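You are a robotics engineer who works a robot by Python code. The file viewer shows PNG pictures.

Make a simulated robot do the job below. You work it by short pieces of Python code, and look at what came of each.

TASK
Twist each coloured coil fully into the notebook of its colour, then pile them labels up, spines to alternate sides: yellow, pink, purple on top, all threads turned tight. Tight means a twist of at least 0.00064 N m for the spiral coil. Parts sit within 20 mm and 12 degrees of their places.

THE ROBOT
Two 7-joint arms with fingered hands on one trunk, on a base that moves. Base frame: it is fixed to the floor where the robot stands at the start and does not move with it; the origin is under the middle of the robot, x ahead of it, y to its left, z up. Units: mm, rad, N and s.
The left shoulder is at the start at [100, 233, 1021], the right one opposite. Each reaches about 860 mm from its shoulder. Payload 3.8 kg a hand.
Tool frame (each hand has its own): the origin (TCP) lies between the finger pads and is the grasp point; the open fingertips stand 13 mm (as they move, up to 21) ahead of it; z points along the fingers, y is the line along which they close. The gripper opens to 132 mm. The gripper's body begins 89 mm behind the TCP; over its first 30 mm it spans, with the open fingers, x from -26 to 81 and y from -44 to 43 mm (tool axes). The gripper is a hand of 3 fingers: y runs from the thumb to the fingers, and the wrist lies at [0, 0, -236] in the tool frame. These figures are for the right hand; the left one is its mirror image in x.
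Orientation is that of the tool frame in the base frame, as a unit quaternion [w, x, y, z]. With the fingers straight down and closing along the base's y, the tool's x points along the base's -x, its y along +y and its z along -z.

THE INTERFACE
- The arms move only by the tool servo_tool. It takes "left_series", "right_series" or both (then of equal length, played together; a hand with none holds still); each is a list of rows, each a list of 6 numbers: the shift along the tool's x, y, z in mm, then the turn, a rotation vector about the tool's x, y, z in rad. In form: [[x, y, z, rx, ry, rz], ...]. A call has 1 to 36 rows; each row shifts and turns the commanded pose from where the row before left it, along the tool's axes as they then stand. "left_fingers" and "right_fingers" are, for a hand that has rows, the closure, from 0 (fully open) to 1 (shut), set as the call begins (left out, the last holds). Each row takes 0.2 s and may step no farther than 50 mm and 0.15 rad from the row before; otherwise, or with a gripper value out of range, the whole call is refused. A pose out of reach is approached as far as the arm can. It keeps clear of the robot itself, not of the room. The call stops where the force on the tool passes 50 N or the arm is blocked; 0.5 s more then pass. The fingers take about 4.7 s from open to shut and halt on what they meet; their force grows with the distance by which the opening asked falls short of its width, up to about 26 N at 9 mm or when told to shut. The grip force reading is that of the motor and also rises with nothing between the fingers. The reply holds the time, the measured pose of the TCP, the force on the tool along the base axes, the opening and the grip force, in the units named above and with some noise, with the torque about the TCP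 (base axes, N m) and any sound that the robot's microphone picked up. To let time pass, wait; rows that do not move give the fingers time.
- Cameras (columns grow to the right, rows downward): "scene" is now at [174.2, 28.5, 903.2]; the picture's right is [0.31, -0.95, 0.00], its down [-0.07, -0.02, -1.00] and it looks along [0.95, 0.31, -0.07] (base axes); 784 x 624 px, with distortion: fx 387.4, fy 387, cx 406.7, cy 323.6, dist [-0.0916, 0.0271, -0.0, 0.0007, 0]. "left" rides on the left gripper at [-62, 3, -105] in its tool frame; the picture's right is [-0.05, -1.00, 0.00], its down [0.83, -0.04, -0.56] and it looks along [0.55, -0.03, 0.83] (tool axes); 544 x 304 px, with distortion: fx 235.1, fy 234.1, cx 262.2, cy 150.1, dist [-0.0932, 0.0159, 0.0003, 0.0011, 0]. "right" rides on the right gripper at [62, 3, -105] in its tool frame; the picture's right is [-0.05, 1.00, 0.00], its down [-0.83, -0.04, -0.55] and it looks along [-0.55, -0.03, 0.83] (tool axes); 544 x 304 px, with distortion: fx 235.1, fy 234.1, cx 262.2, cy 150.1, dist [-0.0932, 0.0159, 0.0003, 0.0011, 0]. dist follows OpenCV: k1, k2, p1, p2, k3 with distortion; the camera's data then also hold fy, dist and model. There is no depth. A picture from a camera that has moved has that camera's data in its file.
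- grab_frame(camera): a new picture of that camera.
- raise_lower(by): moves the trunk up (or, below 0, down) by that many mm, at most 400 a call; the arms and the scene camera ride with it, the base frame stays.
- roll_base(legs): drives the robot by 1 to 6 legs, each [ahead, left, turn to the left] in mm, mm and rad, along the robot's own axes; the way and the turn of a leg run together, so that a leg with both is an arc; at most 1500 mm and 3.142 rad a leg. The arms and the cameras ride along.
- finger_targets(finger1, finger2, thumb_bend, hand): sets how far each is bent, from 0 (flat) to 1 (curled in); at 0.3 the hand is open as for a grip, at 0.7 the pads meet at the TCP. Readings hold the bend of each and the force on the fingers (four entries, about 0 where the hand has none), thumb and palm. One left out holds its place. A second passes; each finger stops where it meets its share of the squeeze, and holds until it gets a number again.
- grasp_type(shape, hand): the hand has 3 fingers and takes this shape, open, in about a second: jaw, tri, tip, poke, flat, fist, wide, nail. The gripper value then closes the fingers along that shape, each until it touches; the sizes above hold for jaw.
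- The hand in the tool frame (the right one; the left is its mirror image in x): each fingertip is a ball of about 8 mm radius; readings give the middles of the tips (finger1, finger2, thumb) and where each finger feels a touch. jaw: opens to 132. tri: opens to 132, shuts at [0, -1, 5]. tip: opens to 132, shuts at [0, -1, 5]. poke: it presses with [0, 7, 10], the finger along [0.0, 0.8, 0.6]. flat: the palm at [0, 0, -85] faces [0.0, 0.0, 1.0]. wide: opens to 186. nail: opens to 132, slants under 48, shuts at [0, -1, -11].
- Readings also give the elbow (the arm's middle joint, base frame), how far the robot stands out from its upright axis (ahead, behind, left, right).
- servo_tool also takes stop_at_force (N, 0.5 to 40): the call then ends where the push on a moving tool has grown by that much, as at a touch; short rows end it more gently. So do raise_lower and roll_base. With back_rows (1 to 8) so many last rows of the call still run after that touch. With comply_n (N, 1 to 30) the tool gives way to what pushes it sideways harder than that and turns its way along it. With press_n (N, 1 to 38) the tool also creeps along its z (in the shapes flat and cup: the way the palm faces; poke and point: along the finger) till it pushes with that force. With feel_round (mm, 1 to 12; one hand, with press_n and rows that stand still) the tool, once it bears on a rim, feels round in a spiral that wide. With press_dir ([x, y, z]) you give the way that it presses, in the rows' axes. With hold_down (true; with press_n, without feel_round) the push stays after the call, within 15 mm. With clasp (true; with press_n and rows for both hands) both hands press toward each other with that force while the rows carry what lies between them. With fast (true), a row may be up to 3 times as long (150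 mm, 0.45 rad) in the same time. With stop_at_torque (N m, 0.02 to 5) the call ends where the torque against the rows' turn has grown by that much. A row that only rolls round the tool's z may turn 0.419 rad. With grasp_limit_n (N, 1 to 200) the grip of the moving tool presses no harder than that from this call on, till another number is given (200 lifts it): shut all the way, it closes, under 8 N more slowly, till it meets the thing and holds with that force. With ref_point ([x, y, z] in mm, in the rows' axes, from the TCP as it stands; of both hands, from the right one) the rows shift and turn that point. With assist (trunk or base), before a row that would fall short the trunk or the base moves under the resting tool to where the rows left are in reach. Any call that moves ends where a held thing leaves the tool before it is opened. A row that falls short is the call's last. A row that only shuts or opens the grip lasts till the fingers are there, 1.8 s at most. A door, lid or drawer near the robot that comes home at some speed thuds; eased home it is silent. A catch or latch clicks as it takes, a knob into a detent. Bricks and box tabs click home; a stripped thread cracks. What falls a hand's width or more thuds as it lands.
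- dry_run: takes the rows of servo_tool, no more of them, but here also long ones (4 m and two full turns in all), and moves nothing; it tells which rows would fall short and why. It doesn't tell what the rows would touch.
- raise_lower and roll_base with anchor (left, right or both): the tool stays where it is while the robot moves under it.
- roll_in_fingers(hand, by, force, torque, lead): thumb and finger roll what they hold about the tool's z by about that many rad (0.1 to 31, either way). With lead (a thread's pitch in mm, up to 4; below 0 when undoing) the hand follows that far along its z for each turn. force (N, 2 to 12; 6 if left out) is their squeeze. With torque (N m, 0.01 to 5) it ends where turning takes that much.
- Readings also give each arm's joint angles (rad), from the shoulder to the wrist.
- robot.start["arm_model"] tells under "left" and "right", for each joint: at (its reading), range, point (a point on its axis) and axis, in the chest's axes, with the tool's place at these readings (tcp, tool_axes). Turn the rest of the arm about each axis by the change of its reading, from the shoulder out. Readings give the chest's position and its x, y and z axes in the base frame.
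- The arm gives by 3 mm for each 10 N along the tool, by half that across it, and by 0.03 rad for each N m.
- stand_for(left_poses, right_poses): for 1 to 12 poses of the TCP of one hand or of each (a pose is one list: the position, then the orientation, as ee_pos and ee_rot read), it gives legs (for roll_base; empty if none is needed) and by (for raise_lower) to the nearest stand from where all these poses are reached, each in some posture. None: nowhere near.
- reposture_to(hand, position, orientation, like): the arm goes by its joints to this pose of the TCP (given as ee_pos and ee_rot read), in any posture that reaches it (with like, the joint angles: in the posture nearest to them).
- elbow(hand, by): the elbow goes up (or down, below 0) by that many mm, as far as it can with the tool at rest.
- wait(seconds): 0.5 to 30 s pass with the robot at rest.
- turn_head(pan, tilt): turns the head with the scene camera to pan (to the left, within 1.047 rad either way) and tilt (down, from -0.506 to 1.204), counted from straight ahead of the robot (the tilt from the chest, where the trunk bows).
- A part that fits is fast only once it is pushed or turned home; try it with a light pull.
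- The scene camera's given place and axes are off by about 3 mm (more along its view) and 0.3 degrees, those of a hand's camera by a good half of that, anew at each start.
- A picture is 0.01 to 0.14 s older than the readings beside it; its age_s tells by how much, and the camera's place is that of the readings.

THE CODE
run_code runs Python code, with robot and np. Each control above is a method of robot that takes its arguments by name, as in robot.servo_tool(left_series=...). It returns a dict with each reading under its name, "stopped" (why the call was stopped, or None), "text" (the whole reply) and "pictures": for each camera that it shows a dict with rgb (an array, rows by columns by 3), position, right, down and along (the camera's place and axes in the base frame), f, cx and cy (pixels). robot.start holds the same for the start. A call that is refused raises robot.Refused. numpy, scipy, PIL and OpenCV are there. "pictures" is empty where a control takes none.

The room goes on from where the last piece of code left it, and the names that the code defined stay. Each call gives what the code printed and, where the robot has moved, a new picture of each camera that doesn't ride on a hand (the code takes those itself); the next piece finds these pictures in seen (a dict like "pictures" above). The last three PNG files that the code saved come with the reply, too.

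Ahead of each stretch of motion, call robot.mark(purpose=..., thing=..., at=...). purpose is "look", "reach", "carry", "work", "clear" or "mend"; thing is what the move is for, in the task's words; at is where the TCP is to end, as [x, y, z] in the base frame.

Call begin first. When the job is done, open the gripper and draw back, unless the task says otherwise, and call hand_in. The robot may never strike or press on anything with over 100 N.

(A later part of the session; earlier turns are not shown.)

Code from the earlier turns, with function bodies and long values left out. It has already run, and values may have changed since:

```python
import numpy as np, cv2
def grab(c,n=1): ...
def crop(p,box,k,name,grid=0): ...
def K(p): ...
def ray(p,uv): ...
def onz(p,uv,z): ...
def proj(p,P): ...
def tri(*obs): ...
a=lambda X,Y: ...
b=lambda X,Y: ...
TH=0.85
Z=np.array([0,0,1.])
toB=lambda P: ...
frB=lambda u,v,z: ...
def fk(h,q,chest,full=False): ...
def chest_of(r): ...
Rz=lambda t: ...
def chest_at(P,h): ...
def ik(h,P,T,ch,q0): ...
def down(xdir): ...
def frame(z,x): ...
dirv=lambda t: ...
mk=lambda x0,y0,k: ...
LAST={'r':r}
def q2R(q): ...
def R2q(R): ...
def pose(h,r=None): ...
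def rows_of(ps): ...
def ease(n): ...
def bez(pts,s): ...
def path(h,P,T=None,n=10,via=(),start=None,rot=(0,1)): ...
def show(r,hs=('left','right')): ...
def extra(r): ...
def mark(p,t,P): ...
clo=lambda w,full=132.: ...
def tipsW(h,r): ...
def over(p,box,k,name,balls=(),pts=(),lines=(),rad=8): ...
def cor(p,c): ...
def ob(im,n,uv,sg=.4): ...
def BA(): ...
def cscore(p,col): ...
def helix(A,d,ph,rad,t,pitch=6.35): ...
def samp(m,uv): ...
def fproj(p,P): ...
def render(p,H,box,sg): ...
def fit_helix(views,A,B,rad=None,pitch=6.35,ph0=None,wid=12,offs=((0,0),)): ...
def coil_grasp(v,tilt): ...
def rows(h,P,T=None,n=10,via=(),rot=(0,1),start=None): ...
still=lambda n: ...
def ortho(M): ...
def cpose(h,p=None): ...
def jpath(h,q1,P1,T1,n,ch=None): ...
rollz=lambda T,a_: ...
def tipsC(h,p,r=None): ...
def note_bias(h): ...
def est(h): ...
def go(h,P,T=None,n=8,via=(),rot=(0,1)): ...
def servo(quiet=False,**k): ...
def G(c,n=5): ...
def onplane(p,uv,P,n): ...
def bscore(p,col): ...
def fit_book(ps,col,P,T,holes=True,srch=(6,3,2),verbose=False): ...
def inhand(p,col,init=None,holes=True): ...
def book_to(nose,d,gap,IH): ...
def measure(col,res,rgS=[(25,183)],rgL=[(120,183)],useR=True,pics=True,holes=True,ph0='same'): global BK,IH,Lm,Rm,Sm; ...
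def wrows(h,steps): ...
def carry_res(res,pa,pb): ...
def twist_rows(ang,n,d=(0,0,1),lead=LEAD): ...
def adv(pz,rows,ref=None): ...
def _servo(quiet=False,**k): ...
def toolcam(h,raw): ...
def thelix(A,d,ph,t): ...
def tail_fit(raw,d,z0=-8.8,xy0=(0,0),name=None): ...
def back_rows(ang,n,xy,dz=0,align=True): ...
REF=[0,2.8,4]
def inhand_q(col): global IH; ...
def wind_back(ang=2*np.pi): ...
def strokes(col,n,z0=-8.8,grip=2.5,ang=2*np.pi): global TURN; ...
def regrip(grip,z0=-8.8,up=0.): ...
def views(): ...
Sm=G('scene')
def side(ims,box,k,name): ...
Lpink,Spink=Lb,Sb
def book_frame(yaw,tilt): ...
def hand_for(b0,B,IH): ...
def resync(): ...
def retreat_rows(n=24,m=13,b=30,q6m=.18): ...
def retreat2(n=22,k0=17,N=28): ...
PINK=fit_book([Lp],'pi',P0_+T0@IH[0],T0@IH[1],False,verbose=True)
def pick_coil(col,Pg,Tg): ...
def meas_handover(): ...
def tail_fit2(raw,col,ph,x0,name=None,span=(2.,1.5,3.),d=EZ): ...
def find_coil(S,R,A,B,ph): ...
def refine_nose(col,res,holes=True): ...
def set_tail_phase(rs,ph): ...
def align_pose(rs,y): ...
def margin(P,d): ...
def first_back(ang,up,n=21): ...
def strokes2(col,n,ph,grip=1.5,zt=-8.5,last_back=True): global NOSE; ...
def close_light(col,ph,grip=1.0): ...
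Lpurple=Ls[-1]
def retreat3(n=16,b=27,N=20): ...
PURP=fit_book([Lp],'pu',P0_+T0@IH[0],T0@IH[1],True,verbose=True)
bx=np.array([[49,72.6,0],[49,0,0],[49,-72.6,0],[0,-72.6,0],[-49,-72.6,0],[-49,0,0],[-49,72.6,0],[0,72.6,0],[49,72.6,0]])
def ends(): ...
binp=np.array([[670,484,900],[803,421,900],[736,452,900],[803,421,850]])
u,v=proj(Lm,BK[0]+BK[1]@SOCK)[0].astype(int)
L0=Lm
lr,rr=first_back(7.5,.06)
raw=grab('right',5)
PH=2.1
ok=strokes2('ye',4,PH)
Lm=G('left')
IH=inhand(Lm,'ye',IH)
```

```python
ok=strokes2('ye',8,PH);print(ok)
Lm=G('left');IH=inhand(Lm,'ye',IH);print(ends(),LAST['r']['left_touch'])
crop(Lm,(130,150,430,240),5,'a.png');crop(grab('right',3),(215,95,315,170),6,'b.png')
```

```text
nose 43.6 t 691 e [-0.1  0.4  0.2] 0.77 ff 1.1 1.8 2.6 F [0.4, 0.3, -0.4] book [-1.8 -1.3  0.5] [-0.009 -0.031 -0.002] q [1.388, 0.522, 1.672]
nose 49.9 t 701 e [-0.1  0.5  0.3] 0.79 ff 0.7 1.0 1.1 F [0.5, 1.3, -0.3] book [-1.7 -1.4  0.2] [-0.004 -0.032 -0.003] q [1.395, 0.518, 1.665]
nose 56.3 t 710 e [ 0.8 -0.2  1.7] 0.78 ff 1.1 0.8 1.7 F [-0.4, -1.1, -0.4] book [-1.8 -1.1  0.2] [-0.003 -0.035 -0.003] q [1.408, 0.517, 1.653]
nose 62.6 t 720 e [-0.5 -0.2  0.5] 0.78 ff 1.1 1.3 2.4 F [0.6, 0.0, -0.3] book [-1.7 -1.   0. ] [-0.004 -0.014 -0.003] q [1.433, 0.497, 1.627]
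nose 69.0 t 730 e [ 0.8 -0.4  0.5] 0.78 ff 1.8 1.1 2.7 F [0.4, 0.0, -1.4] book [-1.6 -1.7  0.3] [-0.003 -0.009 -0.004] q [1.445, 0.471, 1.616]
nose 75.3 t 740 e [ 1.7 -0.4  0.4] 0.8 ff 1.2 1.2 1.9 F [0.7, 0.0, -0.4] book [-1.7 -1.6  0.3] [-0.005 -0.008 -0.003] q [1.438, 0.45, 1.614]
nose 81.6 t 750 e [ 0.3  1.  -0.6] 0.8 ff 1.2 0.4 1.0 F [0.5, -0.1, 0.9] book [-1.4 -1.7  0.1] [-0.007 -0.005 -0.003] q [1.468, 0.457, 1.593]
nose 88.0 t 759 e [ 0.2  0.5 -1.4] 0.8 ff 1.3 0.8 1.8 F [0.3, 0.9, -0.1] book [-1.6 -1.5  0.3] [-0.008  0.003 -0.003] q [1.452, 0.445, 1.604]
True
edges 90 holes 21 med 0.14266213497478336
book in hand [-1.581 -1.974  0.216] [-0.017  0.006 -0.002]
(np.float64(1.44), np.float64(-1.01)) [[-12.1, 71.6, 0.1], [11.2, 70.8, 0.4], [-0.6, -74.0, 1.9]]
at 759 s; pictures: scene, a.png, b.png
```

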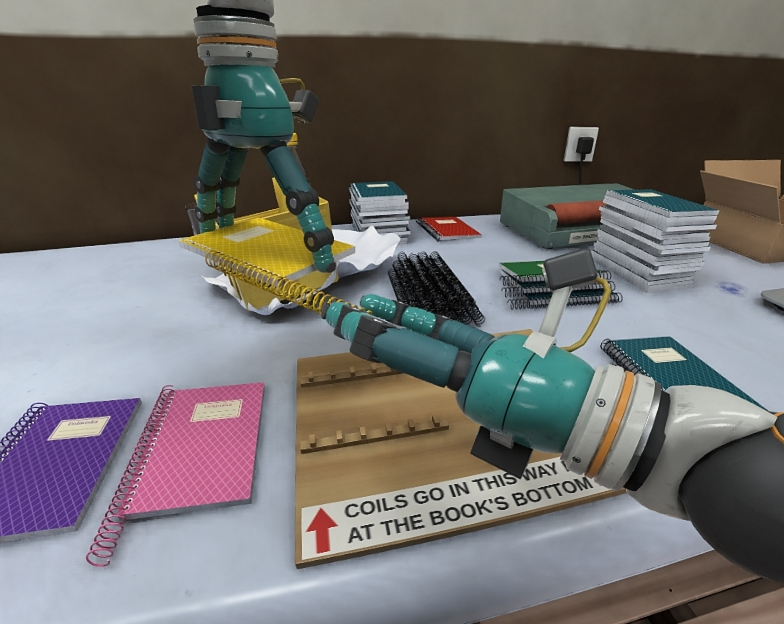

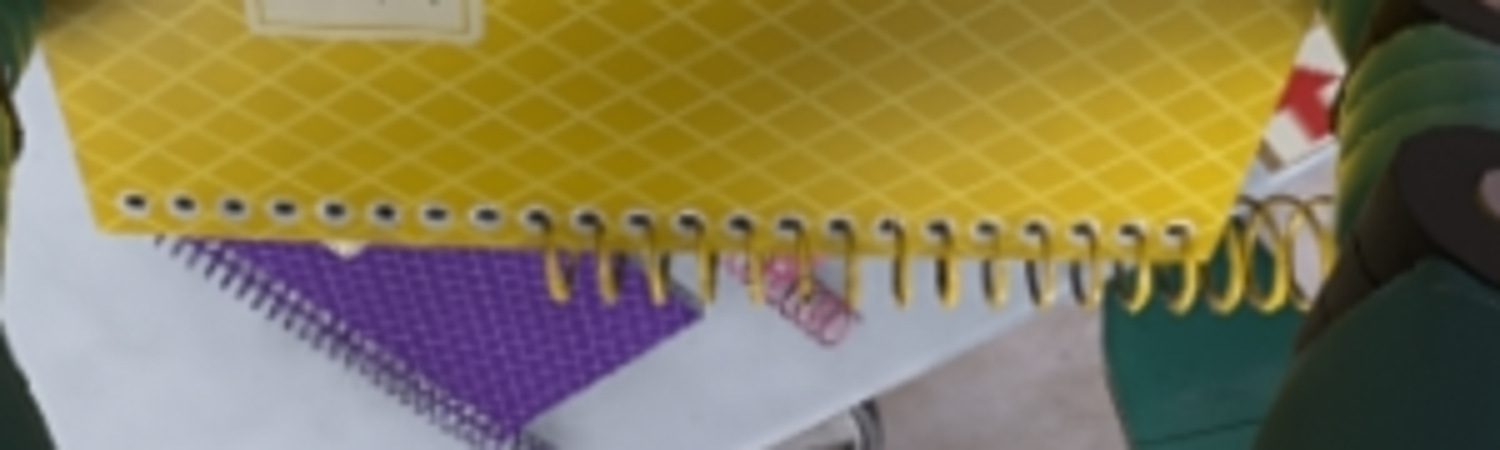

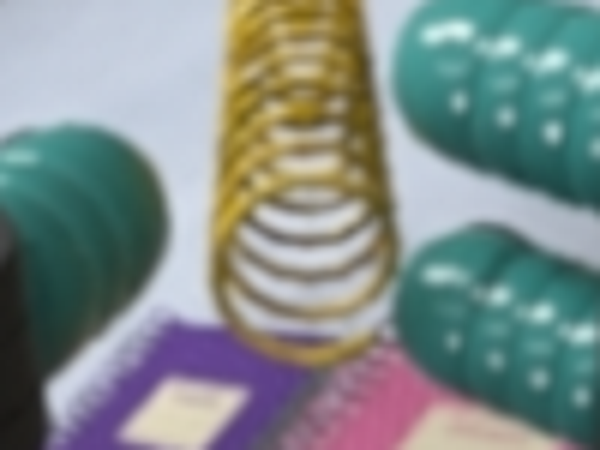

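```python
PH=1.9
ok=strokes2('ye',8,PH);print(ok)
Lm=G('left');IH=inhand(Lm,'ye',IH);print(ends(),LAST['r']['left_touch'])
crop(Lm,(130,150,430,240),5,'a.png');crop(grab('right',3),(215,95,315,170),6,'b.png')
```

```text
nose 94.3 t 769 e [ 0.1 -0.8  0.3] 0.79 ff 1.8 0.9 2.4 F [-1.0, -0.9, -0.1] book [-1.6 -1.7  0.5] [-0.001 -0.02  -0.004] q [1.471, 0.426, 1.588]
nose 100.7 t 779 e [-0.7  0.2 -0.1] 0.78 ff 1.0 1.2 1.9 F [0.1, 1.0, 0.2] book [-1.5 -1.6  0.7] [-0.004 -0.01  -0.003] q [1.487, 0.419, 1.571]
nose 107.0 t 788 e [ 0.5  0.9 -0.5] 0.8 ff 1.1 1.4 2.1 F [-0.6, 0.3, 0.6] book [-1.5 -1.3  0.7] [-0.004  0.008 -0.003] q [1.484, 0.41, 1.574]
nose 113.4 t 798 e [-0.6 -0.8  0.7] 0.79 ff 1.4 0.6 1.8 F [0.2, 0.7, -0.1] book [-1.5 -1.5  0.6] [-0.005  0.005 -0.003] q [1.494, 0.403, 1.557]
nose 119.7 t 808 e [ 0.1 -0.7  0.7] 0.8 ff 1.5 0.9 2.4 F [1.4, 1.0, -0.1] book [-1.6 -1.6  0.6] [-0.008  0.003 -0.003] q [1.504, 0.382, 1.543]
nose 126.1 t 818 e [ 1.4 -0.8  0.7] 0.83 ff 1.5 1.1 2.4 F [0.0, 0.4, -1.2] book [-1.6 -1.8  0.6] [-0.008  0.004 -0.003] q [1.503, 0.372, 1.55]
nose 132.4 t 828 e [ 0.1  0.  -0.1] 0.83 ff 0.6 0.9 1.3 F [0.7, 0.1, -0.4] book [-1.6 -1.6  1. ] [-0.002  0.018 -0.004] q [1.511, 0.347, 1.525]
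nose 138.8 t 837 e [-0.2  0.6 -0.4] 0.83 ff 0.6 1.5 1.6 F [0.0, 1.1, -0.4] book [-1.6 -1.9  0.9] [-0.006  0.014 -0.003] q [1.513, 0.34, 1.525]
True
edges 89 holes 22 med 0.1297694534859431
book in hand [-1.555 -2.163  0.833] [-0.011  0.018 -0.003]
(np.float64(1.65), np.float64(0.02)) [[-12.3, 70.8, 1.4], [12.2, 70.8, 1.5], [-0.5, -74.1, 1.9]]
at 837 s; pictures: scene, a.png, b.png
```

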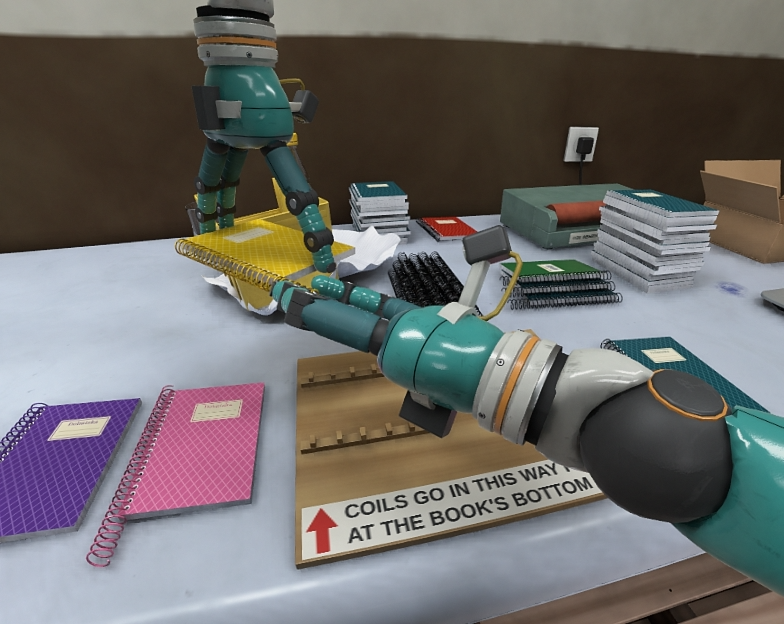

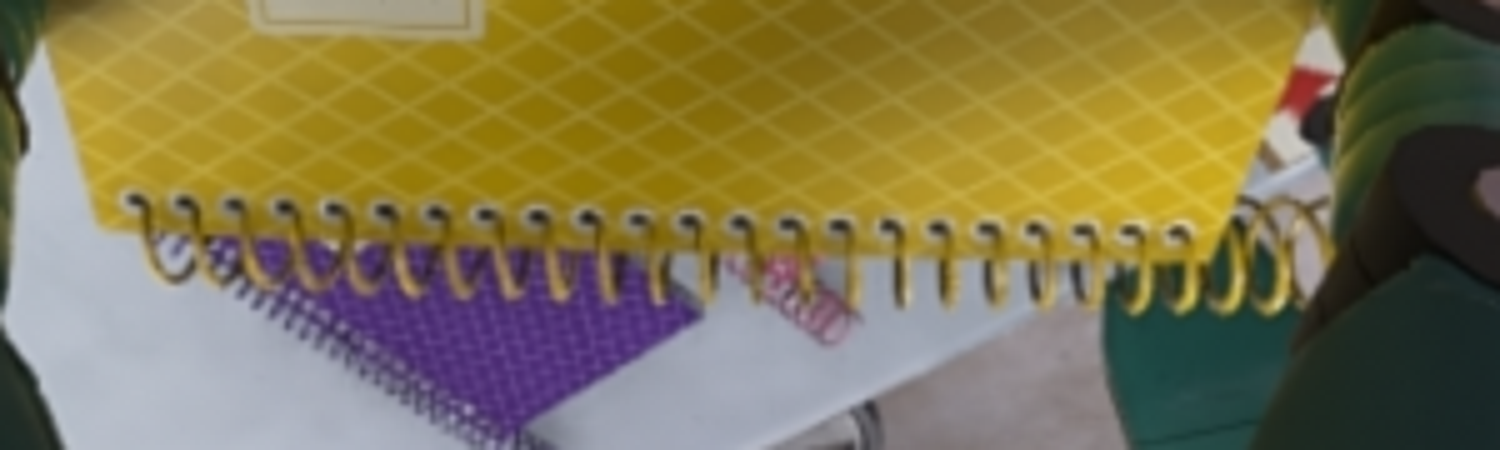

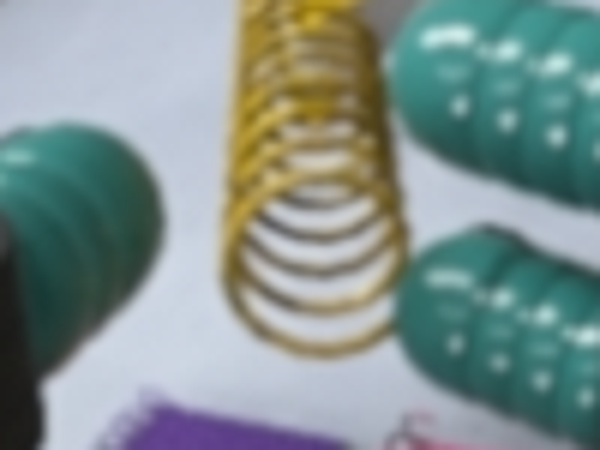

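```python
P,T=est('right');mark('work','yellow coil',P+T[:,2]*12)
close_light('ye',1.7)
tr=twist_rows(7.3,19);print(robot.dry_run(right_series=tr)['text'][:40])
r=servo(True,right_series=tr,ref_point=REF,fast=True);print(r['stopped'],r['right_wrist_force'],extra(r))
r=wind_back(7.3);print(r['stopped'],extra(r))
raw=grab('right',5)
for ph in (2.3,2.6,2.9):
    print(ph,tail_fit2(raw,'ye',ph,[-.6,2.7,-8.5],'b.png' if ph==2.6 else None))
Lm=G('left');IH=inhand(Lm,'ye',IH);print(ends())
side([Lpink,Lpurple,Lm],(130,165,190,225),9,'a.png')
```

```text
[-0.179  0.183  1.153] 0.84
[0.7, 0.4, 0.1, 0.0, 1.0, 0.0]
every row is in reach
right fingertips a
None [-0.6, -0.4, 0.1] ['left_touch: [[-12.6, 71.1, 1.1], [11.6, 71.4, 0.5], [-0.1, -74.3, 2.5]]', 'right_touch: [[6.8, 8.3, 5.3], [-5.3, 8.4, 5.0], [-0.2, -5.7, 4.2]]', "right joints allow a turn about the tool's z of: [0.349, -6.283]"]
None ['left_touch: [[-11.6, 70.8, 0.8], [12.0, 71.3, 1.3], [-0.3, -74.0, 2.0]]', "right joints allow a turn about the tool's z of: [6.283, -0.698]"]
2.3 (array([-0.419,  3.091, -8.658]), 0.81)
2.6 (array([-0.452,  3.082, -8.309]), 0.83)
2.9 (array([-0.481,  3.081, -7.949]), 0.84)
edges 89 holes 22 med 0.13645436303647784
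book in hand [-1.65  -2.082  0.855] [-0.013  0.012 -0.003]
(np.float64(1.8), np.float64(-0.09))
at 848 s; pictures: scene, b.png, a.png
```

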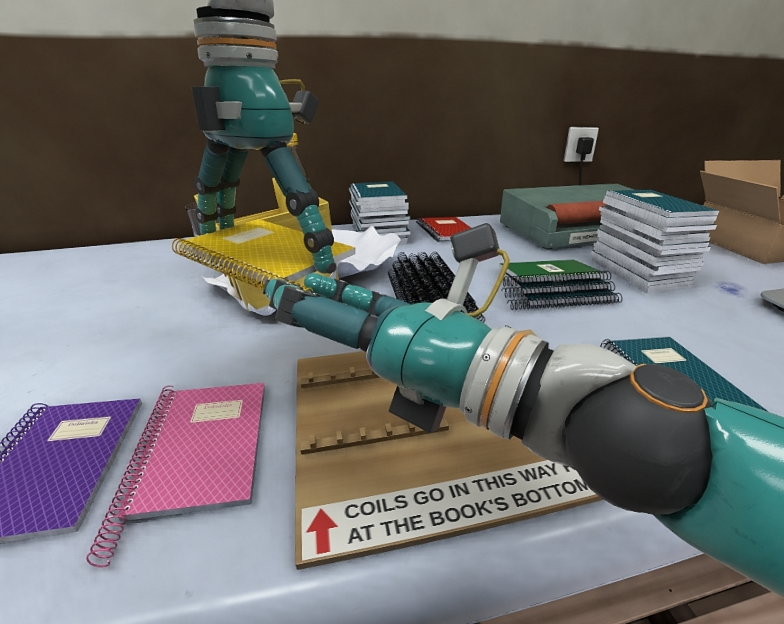

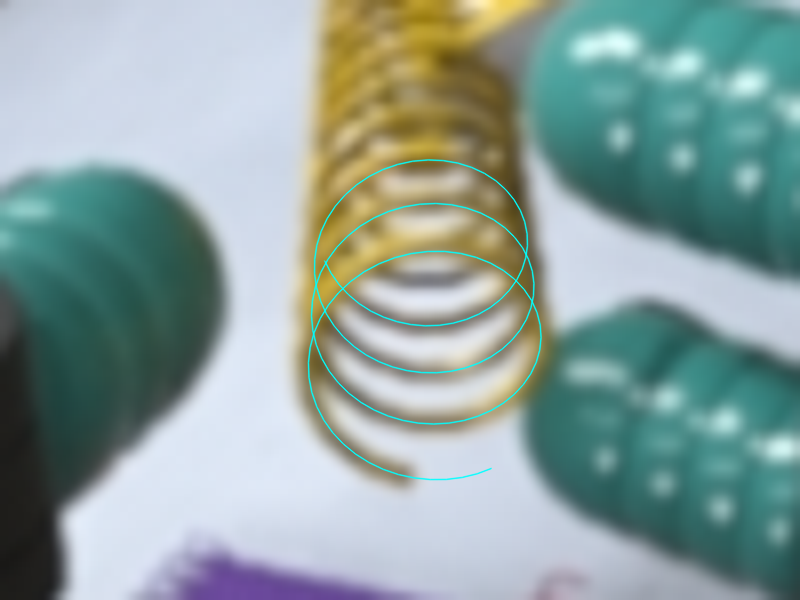

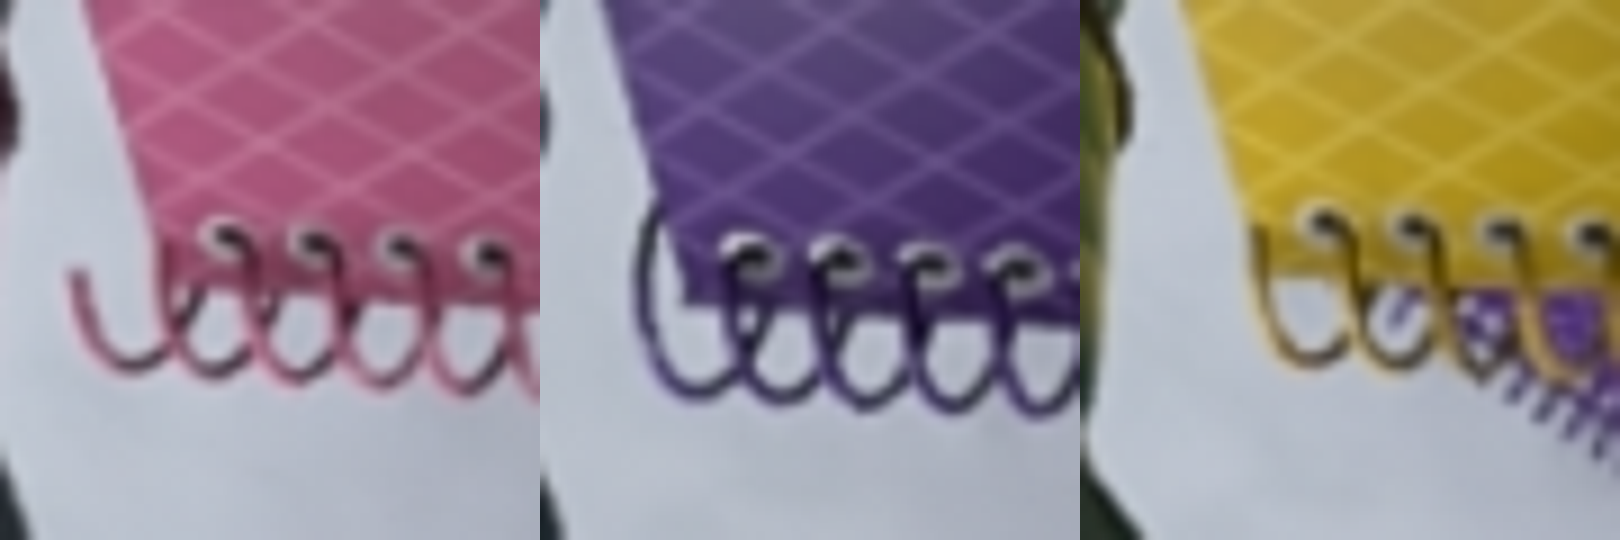

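```python
close_light('ye',3.3)
Ra=grab('right',4);La=Lm
r=servo(True,right_series=twist_rows(5.0,19,lead=4.6)+still(2),ref_point=REF,fast=True);print(r['stopped'],r['right_wrist_force'],r['right_finger forces'],extra(r))
Rb=grab('right',4);Lb=G('left')
side([Lpink,La,Lb],(130,165,190,225),9,'a.png');side([Ra,Rb],(235,105,305,170),9,'b.png')
```

```text
[0.101 0.392 0.986] 0.87
[1.1, 0.8, 0.0, 0.0, 1.7, 0.0]
None [-0.7, -0.4, 0.3] [1.8, 0.8, 0.0, 0.0, 2.0, 0.0] ['left_mean force: [1.02, 0.74, -0.84]', 'left_touch: [[-12.3, 71.3, 1.6], [12.1, 70.4, 1.2], [0.0, -73.5, 3.7]]', 'right_mean force: [-0.78, -0.8, 0.76]', 'right_touch: [[7.3, 6.4, 5.4], [-7.8, 8.6, 5.6], [1.1, -4.5, 4.6]]', "right joints allow a turn about the tool's z of: [2.618, -5.76]"]
at 853 s; pictures: scene, a.png, b.png
```

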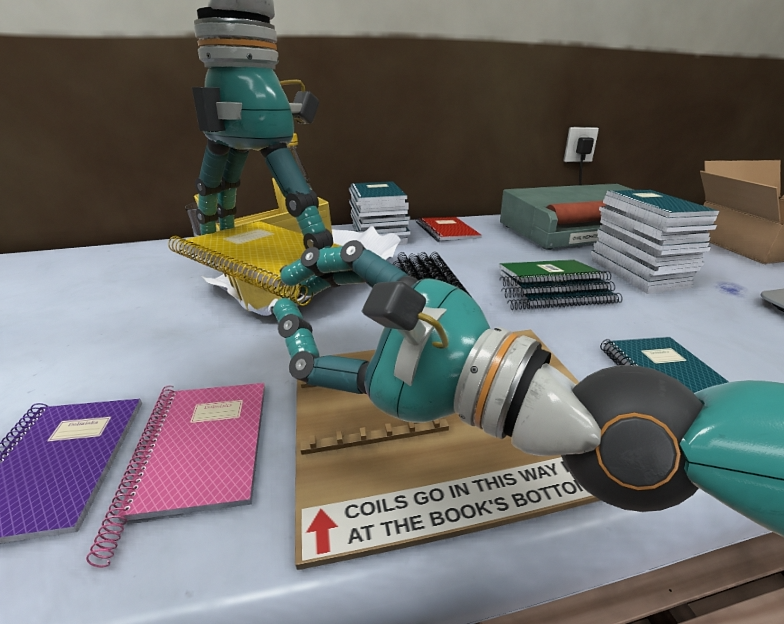

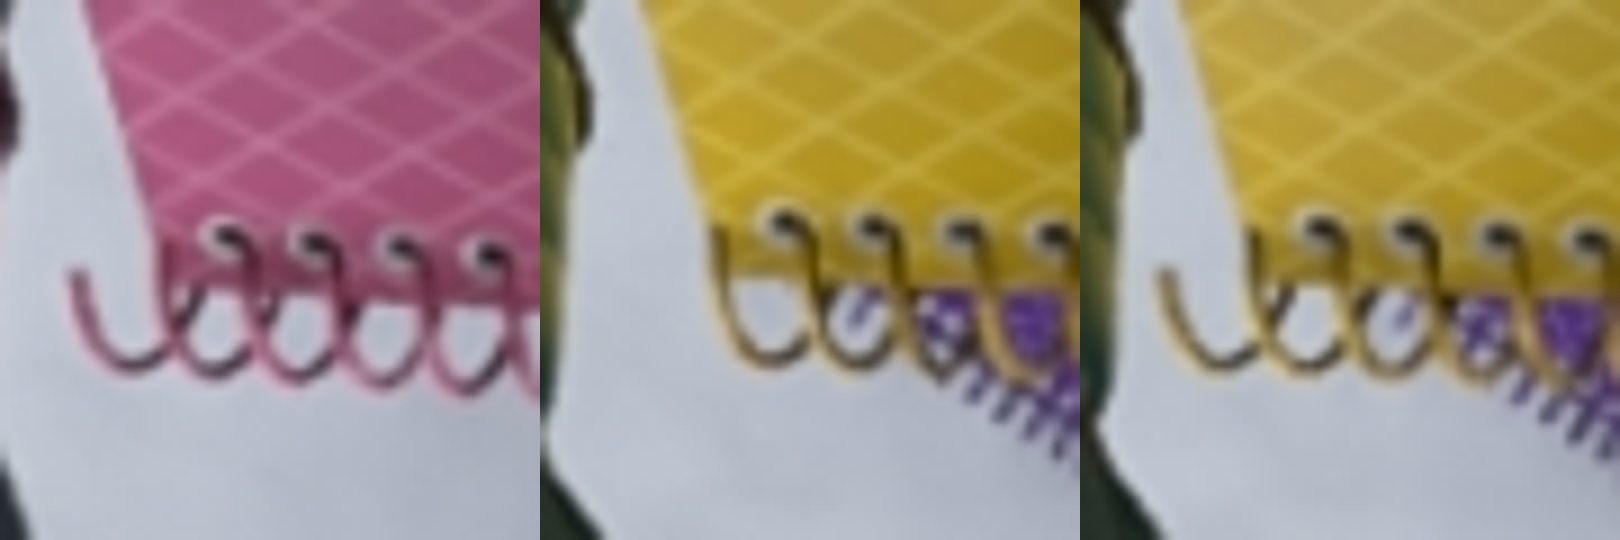

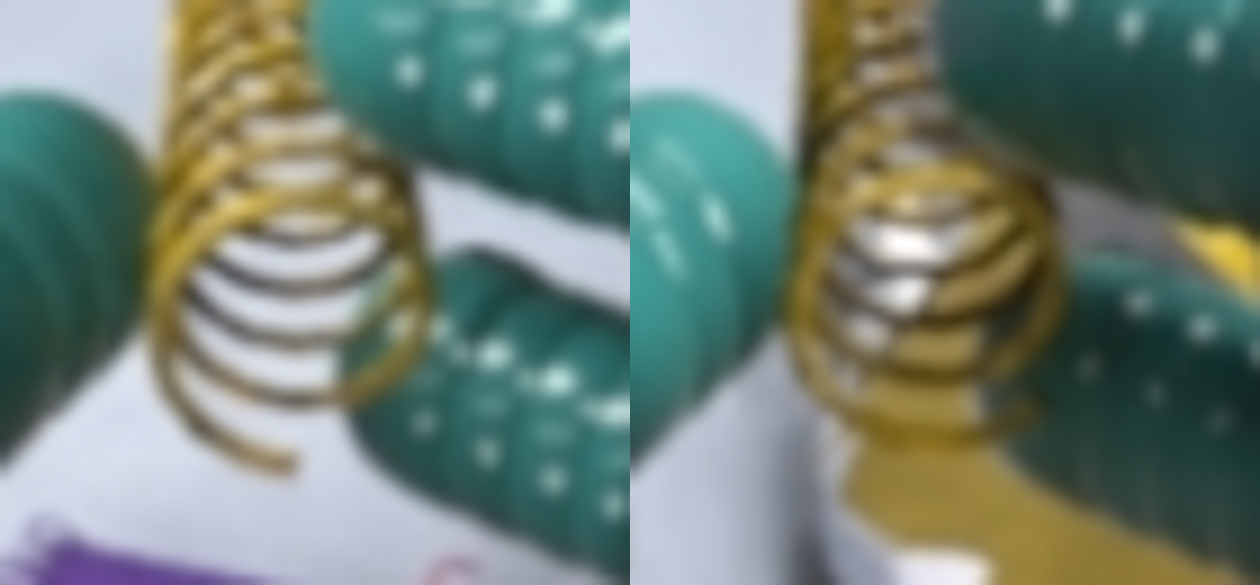

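```python
r=servo(True,right_series=twist_rows(0.7,4,lead=0)+still(2),ref_point=REF,fast=True);print(r['stopped'],r['right_wrist_force'],r['right_finger forces'],extra(r))
Rc=grab('right',4);Lc=G('left');IH=inhand(Lc,'ye',IH);print(ends())
side([La,Lb,Lc],(130,165,190,225),9,'a.png');side([Ra,Rb,Rc],(235,105,305,170),7,'b.png')
```

```text
None [0.3, -0.4, -0.1] [1.4, 0.8, 0.0, 0.0, 1.7, 0.0] ['left_mean force: [0.72, 0.27, -0.86]', 'left_touch: [[-12.0, 71.1, 1.9], [11.9, 71.1, 1.5], [-0.2, -74.3, 3.5]]', 'right_mean force: [-0.32, 0.03, 0.24]', 'right_touch: [[6.6, 6.4, 5.7], [-6.7, 8.6, 5.9], [0.1, -5.3, 5.4]]', "right joints allow a turn about the tool's z of: [1.92, -6.283]"]
edges 89 holes 22 med 0.1536522312076917
book in hand [-1.714 -1.976  1.562] [-0.011  0.025 -0.005]
(np.float64(2.4), np.float64(0.73))
at 855 s; pictures: scene, a.png, b.png
```

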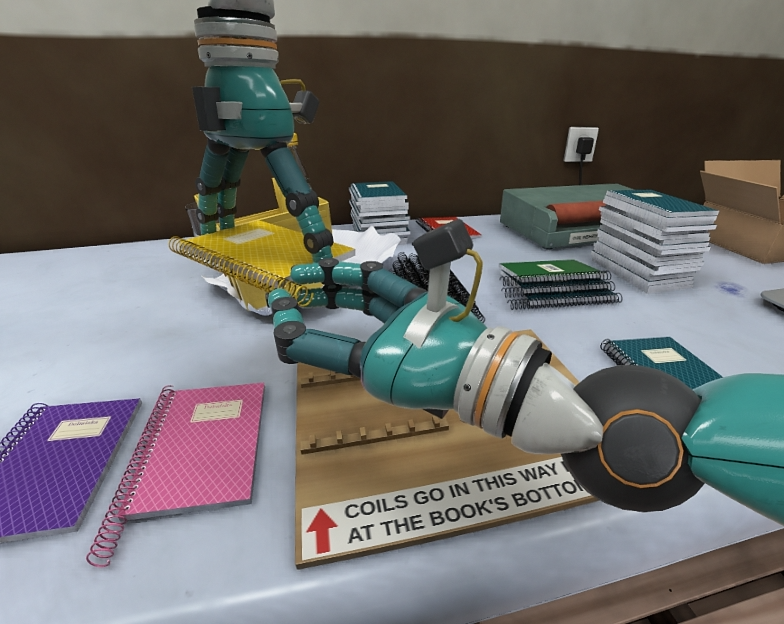

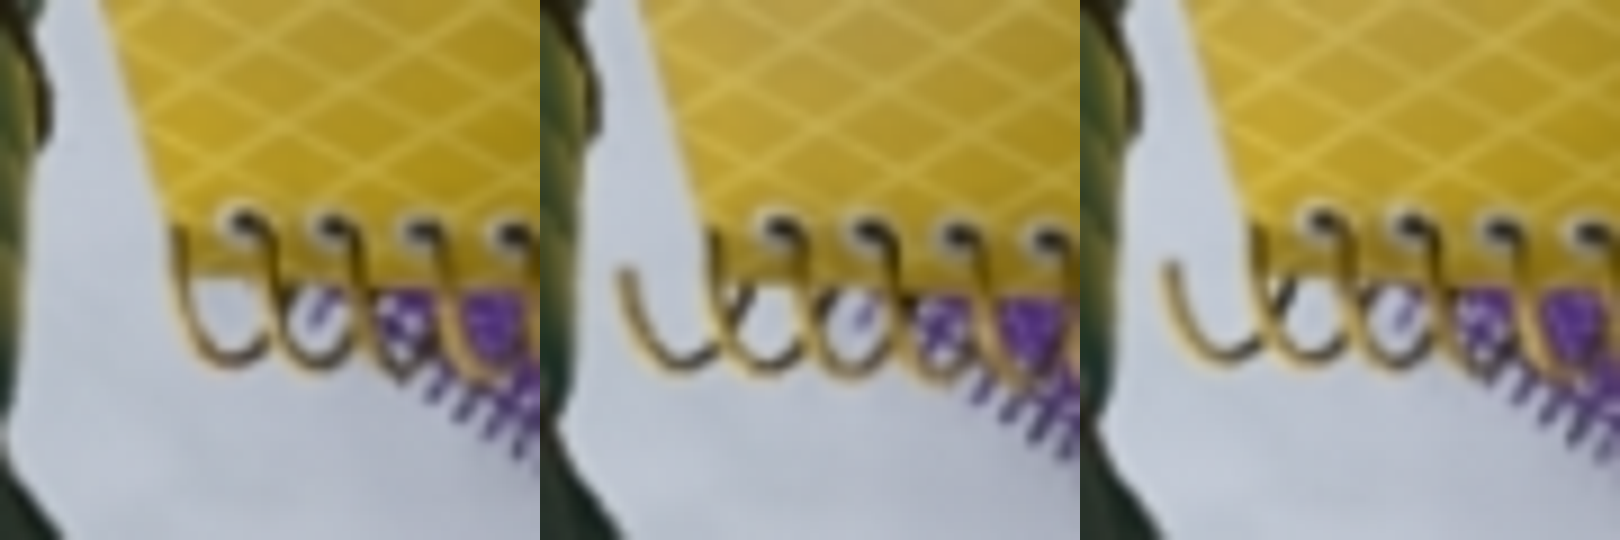

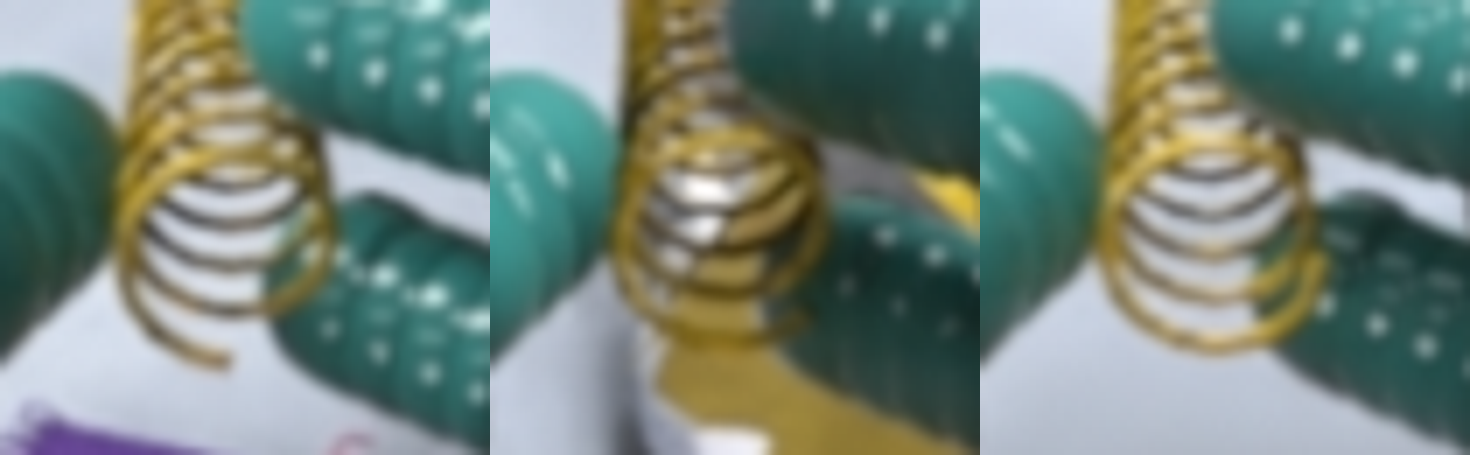

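```python
Lyellow=Lc
P,T=est('right');PL0,TL0=est('left');print(P,PL0)
PRe=np.array([592,-38,897.]);TRe=Rz(-.12)@T
N=27
pr=[(P,T),(P,T)]+path('right',PRe,TRe,16,[P-110*T[:,2]],(P,T),(.3,1))[1:]
pr+= [pr[-1]]*(N+1-len(pr))
YT=(frB(121.5,-231,777.2),book_frame(TH+.035,.053))
P1,T1=hand_for(YT[0]+8*Z,YT[1],IH)
pl=[(PL0,TL0)]*6+path('left',P1,T1,N-6,[PL0+[40,-60,-5],P1+[-5,20,75],P1+[0,0,45]],(PL0,TL0),(.05,.85))
print(len(pl),len(pr))
bp=np.array([[x,y,7.2] for x in(-49,0,49) for y in np.linspace(-72.6,72.6,8)]+[[0,-90,0],[0,-90,-30],[0,88,10],[51,-106,11.6],[51,79,11.6]])
for (a,ta),(b,tb) in zip(pl,pr):
    X=bp@ta.T+a;H=b+np.outer(np.linspace(-200,10,22),tb[:,2]);Bx=np.array([toB(x) for x in X])
    print(a.round(0),b.round(0),'gap',np.linalg.norm(X[:,None]-H[None],axis=2).min().round(0),'umax %.0f zmin %.0f'%(Bx[:,0].max(),Bx[:,2].min()),'v',Bx[:,1].min().round(0),Bx[:,1].max().round(0))
lr,rr=rows_of(pl),rows_of(pr)
print(robot.dry_run(left_series=lr,right_series=rr)['text'])
print(proj(Sm,[PRe+13*TRe[:,2],frB(48,-300,780)]), [toB(b).round(0) for b in binp])
```

```text
[587.866 235.767 904.048] [634.979 338.881 911.462]
28 28
[635. 339. 911.] [588. 236. 904.] gap 9.0 umax 324 zmin 897 v -77.0 101.0
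[635. 339. 911.] [588. 236. 904.] gap 9.0 umax 324 zmin 897 v -77.0 101.0
[635. 339. 911.] [588. 233. 904.] gap 8.0 umax 324 zmin 897 v -77.0 101.0
[635. 339. 911.] [588. 225. 903.] gap 8.0 umax 324 zmin 897 v -77.0 101.0
[635. 339. 911.] [589. 211. 903.] gap 12.0 umax 324 zmin 897 v -77.0 101.0
[635. 339. 911.] [590. 194. 902.] gap 28.0 umax 324 zmin 897 v -77.0 101.0
[635. 339. 911.] [590. 175. 901.] gap 47.0 umax 324 zmin 897 v -77.0 101.0
[636. 337. 911.] [591. 155. 900.] gap 65.0 umax 324 zmin 896 v -79.0 99.0
[640. 331. 911.] [591. 134. 900.] gap 80.0 umax 322 zmin 896 v -85.0 92.0
[646. 321. 909.] [592. 113. 899.] gap 92.0 umax 318 zmin 894 v -96.0 80.0
[654. 306. 907.] [592.  90. 899.] gap 101.0 umax 313 zmin 892 v -112.0 63.0
[663. 286. 902.] [592.  67. 898.] gap 108.0 umax 305 zmin 889 v -130.0 42.0
[674. 263. 897.] [592.  44. 898.] gap 113.0 umax 295 zmin 884 v -152.0 17.0
[684. 240. 891.] [592.  20. 897.] gap 119.0 umax 284 zmin 878 v -173.0 -8.0
[694. 216. 884.] [592.  -3. 897.] gap 124.0 umax 272 zmin 871 v -193.0 -33.0
[702. 194. 876.] [592. -22. 897.] gap 127.0 umax 261 zmin 864 v -212.0 -57.0
[710. 174. 868.] [592. -34. 897.] gap 127.0 umax 249 zmin 856 v -229.0 -80.0
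[717. 155. 860.] [592. -38. 897.] gap 122.0 umax 239 zmin 849 v -244.0 -101.0
[723. 139. 851.] [592. -38. 897.] gap 117.0 umax 231 zmin 840 v -256.0 -119.0
[728. 126. 842.] [592. -38. 897.] gap 115.0 umax 225 zmin 832 v -265.0 -135.0
[732. 115. 833.] [592. -38. 897.] gap 116.0 umax 221 zmin 823 v -272.0 -149.0
[735. 107. 824.] [592. -38. 897.] gap 117.0 umax 217 zmin 813 v -275.0 -161.0
[736. 101. 815.] [592. -38. 897.] gap 118.0 umax 214 zmin 804 v -277.0 -170.0
[737.  98. 806.] [592. -38. 897.] gap 121.0 umax 212 zmin 795 v -278.0 -174.0
[738.  96. 798.] [592. -38. 897.] gap 125.0 umax 212 zmin 787 v -280.0 -175.0
[738.  96. 792.] [592. -38. 897.] gap 128.0 umax 211 zmin 781 v -280.0 -176.0
[738.  96. 788.] [592. -38. 897.] gap 130.0 umax 211 zmin 777 v -280.0 -176.0
[738.  96. 787.] [592. -38. 897.] gap 131.0 umax 211 zmin 776 v -280.0 -176.0
every row is in reach
left fingertips at the last pose, as now bent (base frame): [[797.0, 147.0, 783.0], [779.0, 162.0, 783.0], [688.0, 33.0, 787.0]]
right fingertips at the last pose, as now bent (base frame): [[602.0, -35.0, 910.0], [606.0, -32.0, 886.0], [579.0, -32.0, 897.0]]
[[688.209 458.486]
 [628.752 426.983]] [array([370.,  78., 900.]), array([411., -63., 900.]), array([390.,   8., 900.]), array([411., -63., 850.])]
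at 855 s; pictures: scene
```

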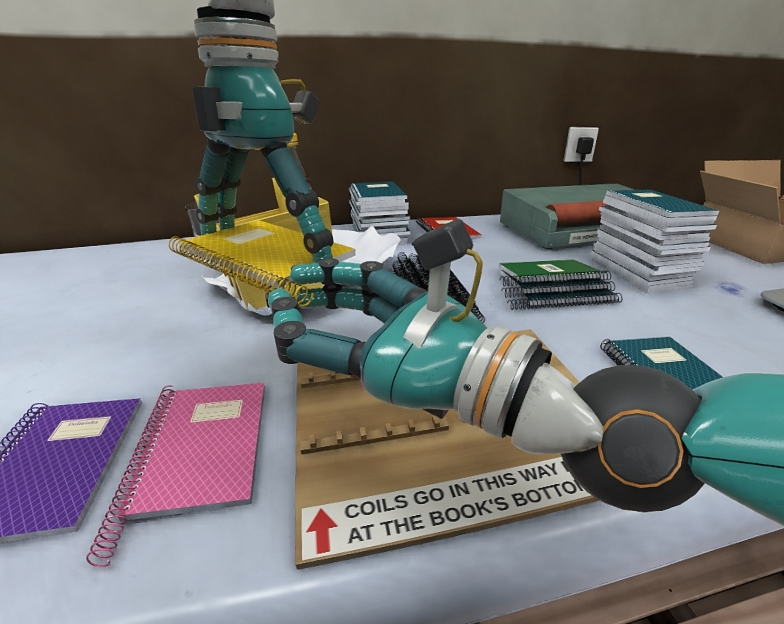

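```python
mark('carry','yellow notebook',P1-8*Z)
r=servo(left_series=still(1)+lr,right_series=still(1)+rr,right_fingers=0.0)
Lh=G('left');IH=inhand(Lh,'ye',IH);print(ends());P,T=Lh['est']['left'];BK=(P+T@IH[0],T@IH[1]);print(toB(BK[0]),BK[1][2],np.arctan2(BK[1][1,1],BK[1][0,1])-TH)
crop(Lh,(0,0,544,304),3,'a.png')
```

```text
t 862.3 stopped None
  left P [739.5, 94.9, 786.6] q [-0.012, 0.336, 0.942, -0.002] F [0.8, 0.2, -0.6] M [0.02, 0.0, -0.02] open 136.7 grip 11.7 ff [4.8, 6.4, 0.0, 0.0, 11.1, 0.1] 
      tips [[-11.1, 76.5, 3.2], [11.4, 76.8, 3.4], [0.0, -80.6, 1.1]] J [1.548, 0.246, -1.368, 0.988, -1.733, 1.382, -1.62]
  right P [592.1, -37.7, 896.2] q [-0.489, 0.495, 0.474, 0.54] F [-0.7, 0.2, 0.3] M [0.02, -0.01, 0.0] open 131.7 grip 0.1 ff [0.0, 0.1, 0.1, 0.0, 0.1, 0.0] 
      tips [[12.0, 74.1, 4.9], [-11.8, 74.9, 5.4], [-0.3, -75.8, 3.6]] J [0.716, 1.314, -1.504, 2.178, 1.084, 0.717, 1.201]
  >> left_touch: [[-12.0, 71.5, 2.0], [11.9, 71.3, 1.8], [0.1, -74.7, 3.6]]
  >> left joints allow a turn about the tool's z of: [1.396, -4.712]
  >> right joints allow a turn about the tool's z of: [1.92, -6.283]
edges 88 holes 22 med 0.1678501469882384
book in hand [-1.405 -1.752  1.383] [-0.01   0.029 -0.006]
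(np.float64(2.14), np.float64(0.63))
[ 121.57  -231.156  786.088] [ 0.051 -0.001 -0.999] 0.04000807395346517
at 862 s; pictures: scene, a.png
```

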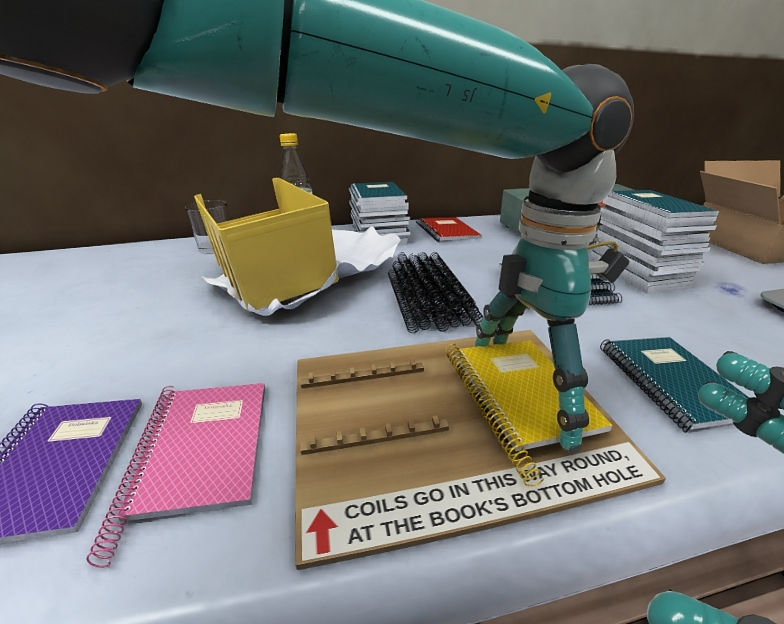

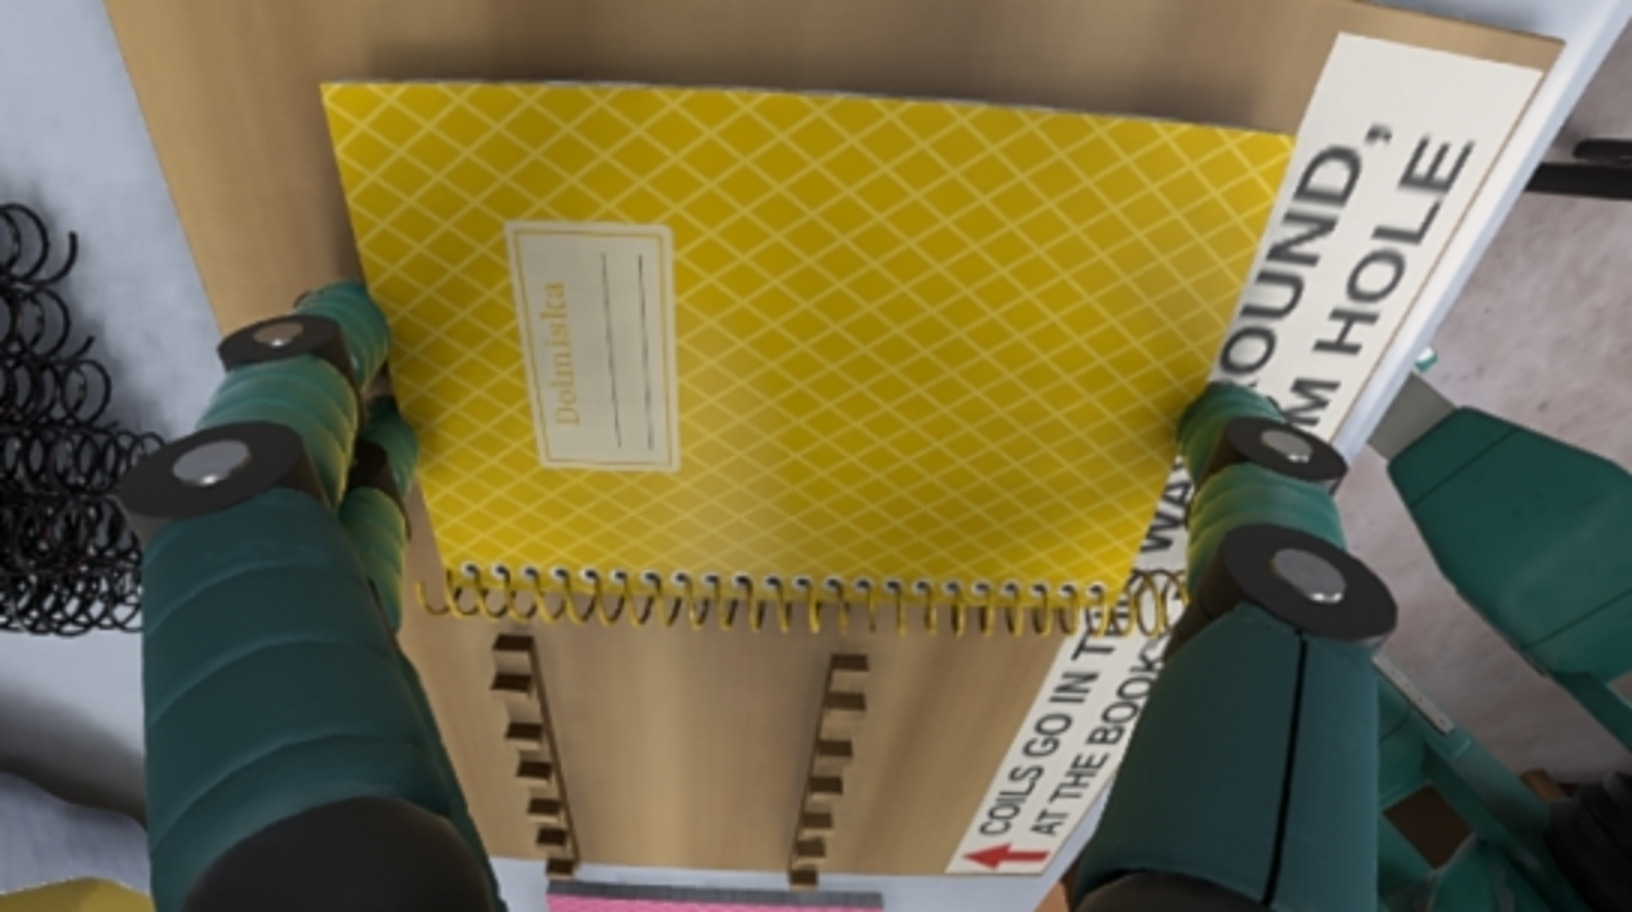

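```python
r=servo(left_series=wrows('left',[-2.5*Z,-2.5*Z,-1.5*Z]+[-.8*Z]*7),stop_at_force=2)
Lh=G('left');IH=inhand(Lh,'ye',IH);print(ends());P,T=Lh['est']['left'];YBK=(P+T@IH[0],T@IH[1]);print(toB(YBK[0]),YBK[1][2],np.arctan2(YBK[1][1,1],YBK[1][0,1])-TH)
S=G('scene')
yaw=lambda B:float(np.arctan2(B[1,1],B[0,1])-TH)
for c,B in(('pi',PINK),('pu',PURP)):
    f=fit_book([S],c,*B,False,verbose=True);print(c,toB(f[0]),yaw(f[1]),'was',toB(B[0]),yaw(B[1]),B[1][2])
over(S,(0,300,700,600),2,'a.png',lines=[bx@B[1].T+B[0] for B in(PINK,PURP,YBK)])
crop(S,(430,320,640,500),6,'b.png')
```

```text
t 864.4 stopped stopped in row 8 (left hand): the force on the tool changed by as much as was asked; the commanded pose now lies on the row's line, as far along as the tool got
  left P [738.5, 94.3, 778.7] q [-0.012, 0.337, 0.941, 0.001] F [-0.2, 0.0, 0.2] M [0.04, -0.06, -0.03] open 137.4 grip 12.0 ff [5.4, 6.5, 0.1, 0.0, 11.0, 0.1] 
      tips [[-11.1, 76.5, 3.2], [11.4, 76.8, 3.4], [0.0, -80.6, 1.1]] J [1.538, 0.239, -1.377, 0.976, -1.74, 1.368, -1.625]
  >> left_touch: [[-12.0, 71.2, 2.3], [11.5, 70.7, 2.3], [0.8, -73.4, 1.9]]
  >> left joints allow a turn about the tool's z of: [1.222, -4.712]
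  >> stopped in row 8 (left hand): the force on the tool changed by as much as was asked; the commanded pose now lies on the row's line, as far along as the tool got
edges 88 holes 22 med 0.157153438505361
book in hand [-1.667 -2.121  1.19 ] [-0.009  0.025 -0.005]
(np.float64(1.83), np.float64(0.55))
[ 121.286 -231.795  778.33 ] [ 0.047  0.002 -0.999] 0.03754932518560916
edges 72 holes 0 med 0.046259757414336244
pi [131.263  81.063 770.533] -0.0021745791873289955 was [131.526  80.289 770.017] -0.0021058616009221875 [ 0.044  0.011 -0.999]
edges 63 holes 0 med 0.03845144875226381
pu [135.838 213.894 766.884] -0.013733605568866047 was [132.224 210.542 770.104] -0.006210184666714191 [ 0.053  0.003 -0.999]
at 864 s; pictures: scene, a.png, b.png
```

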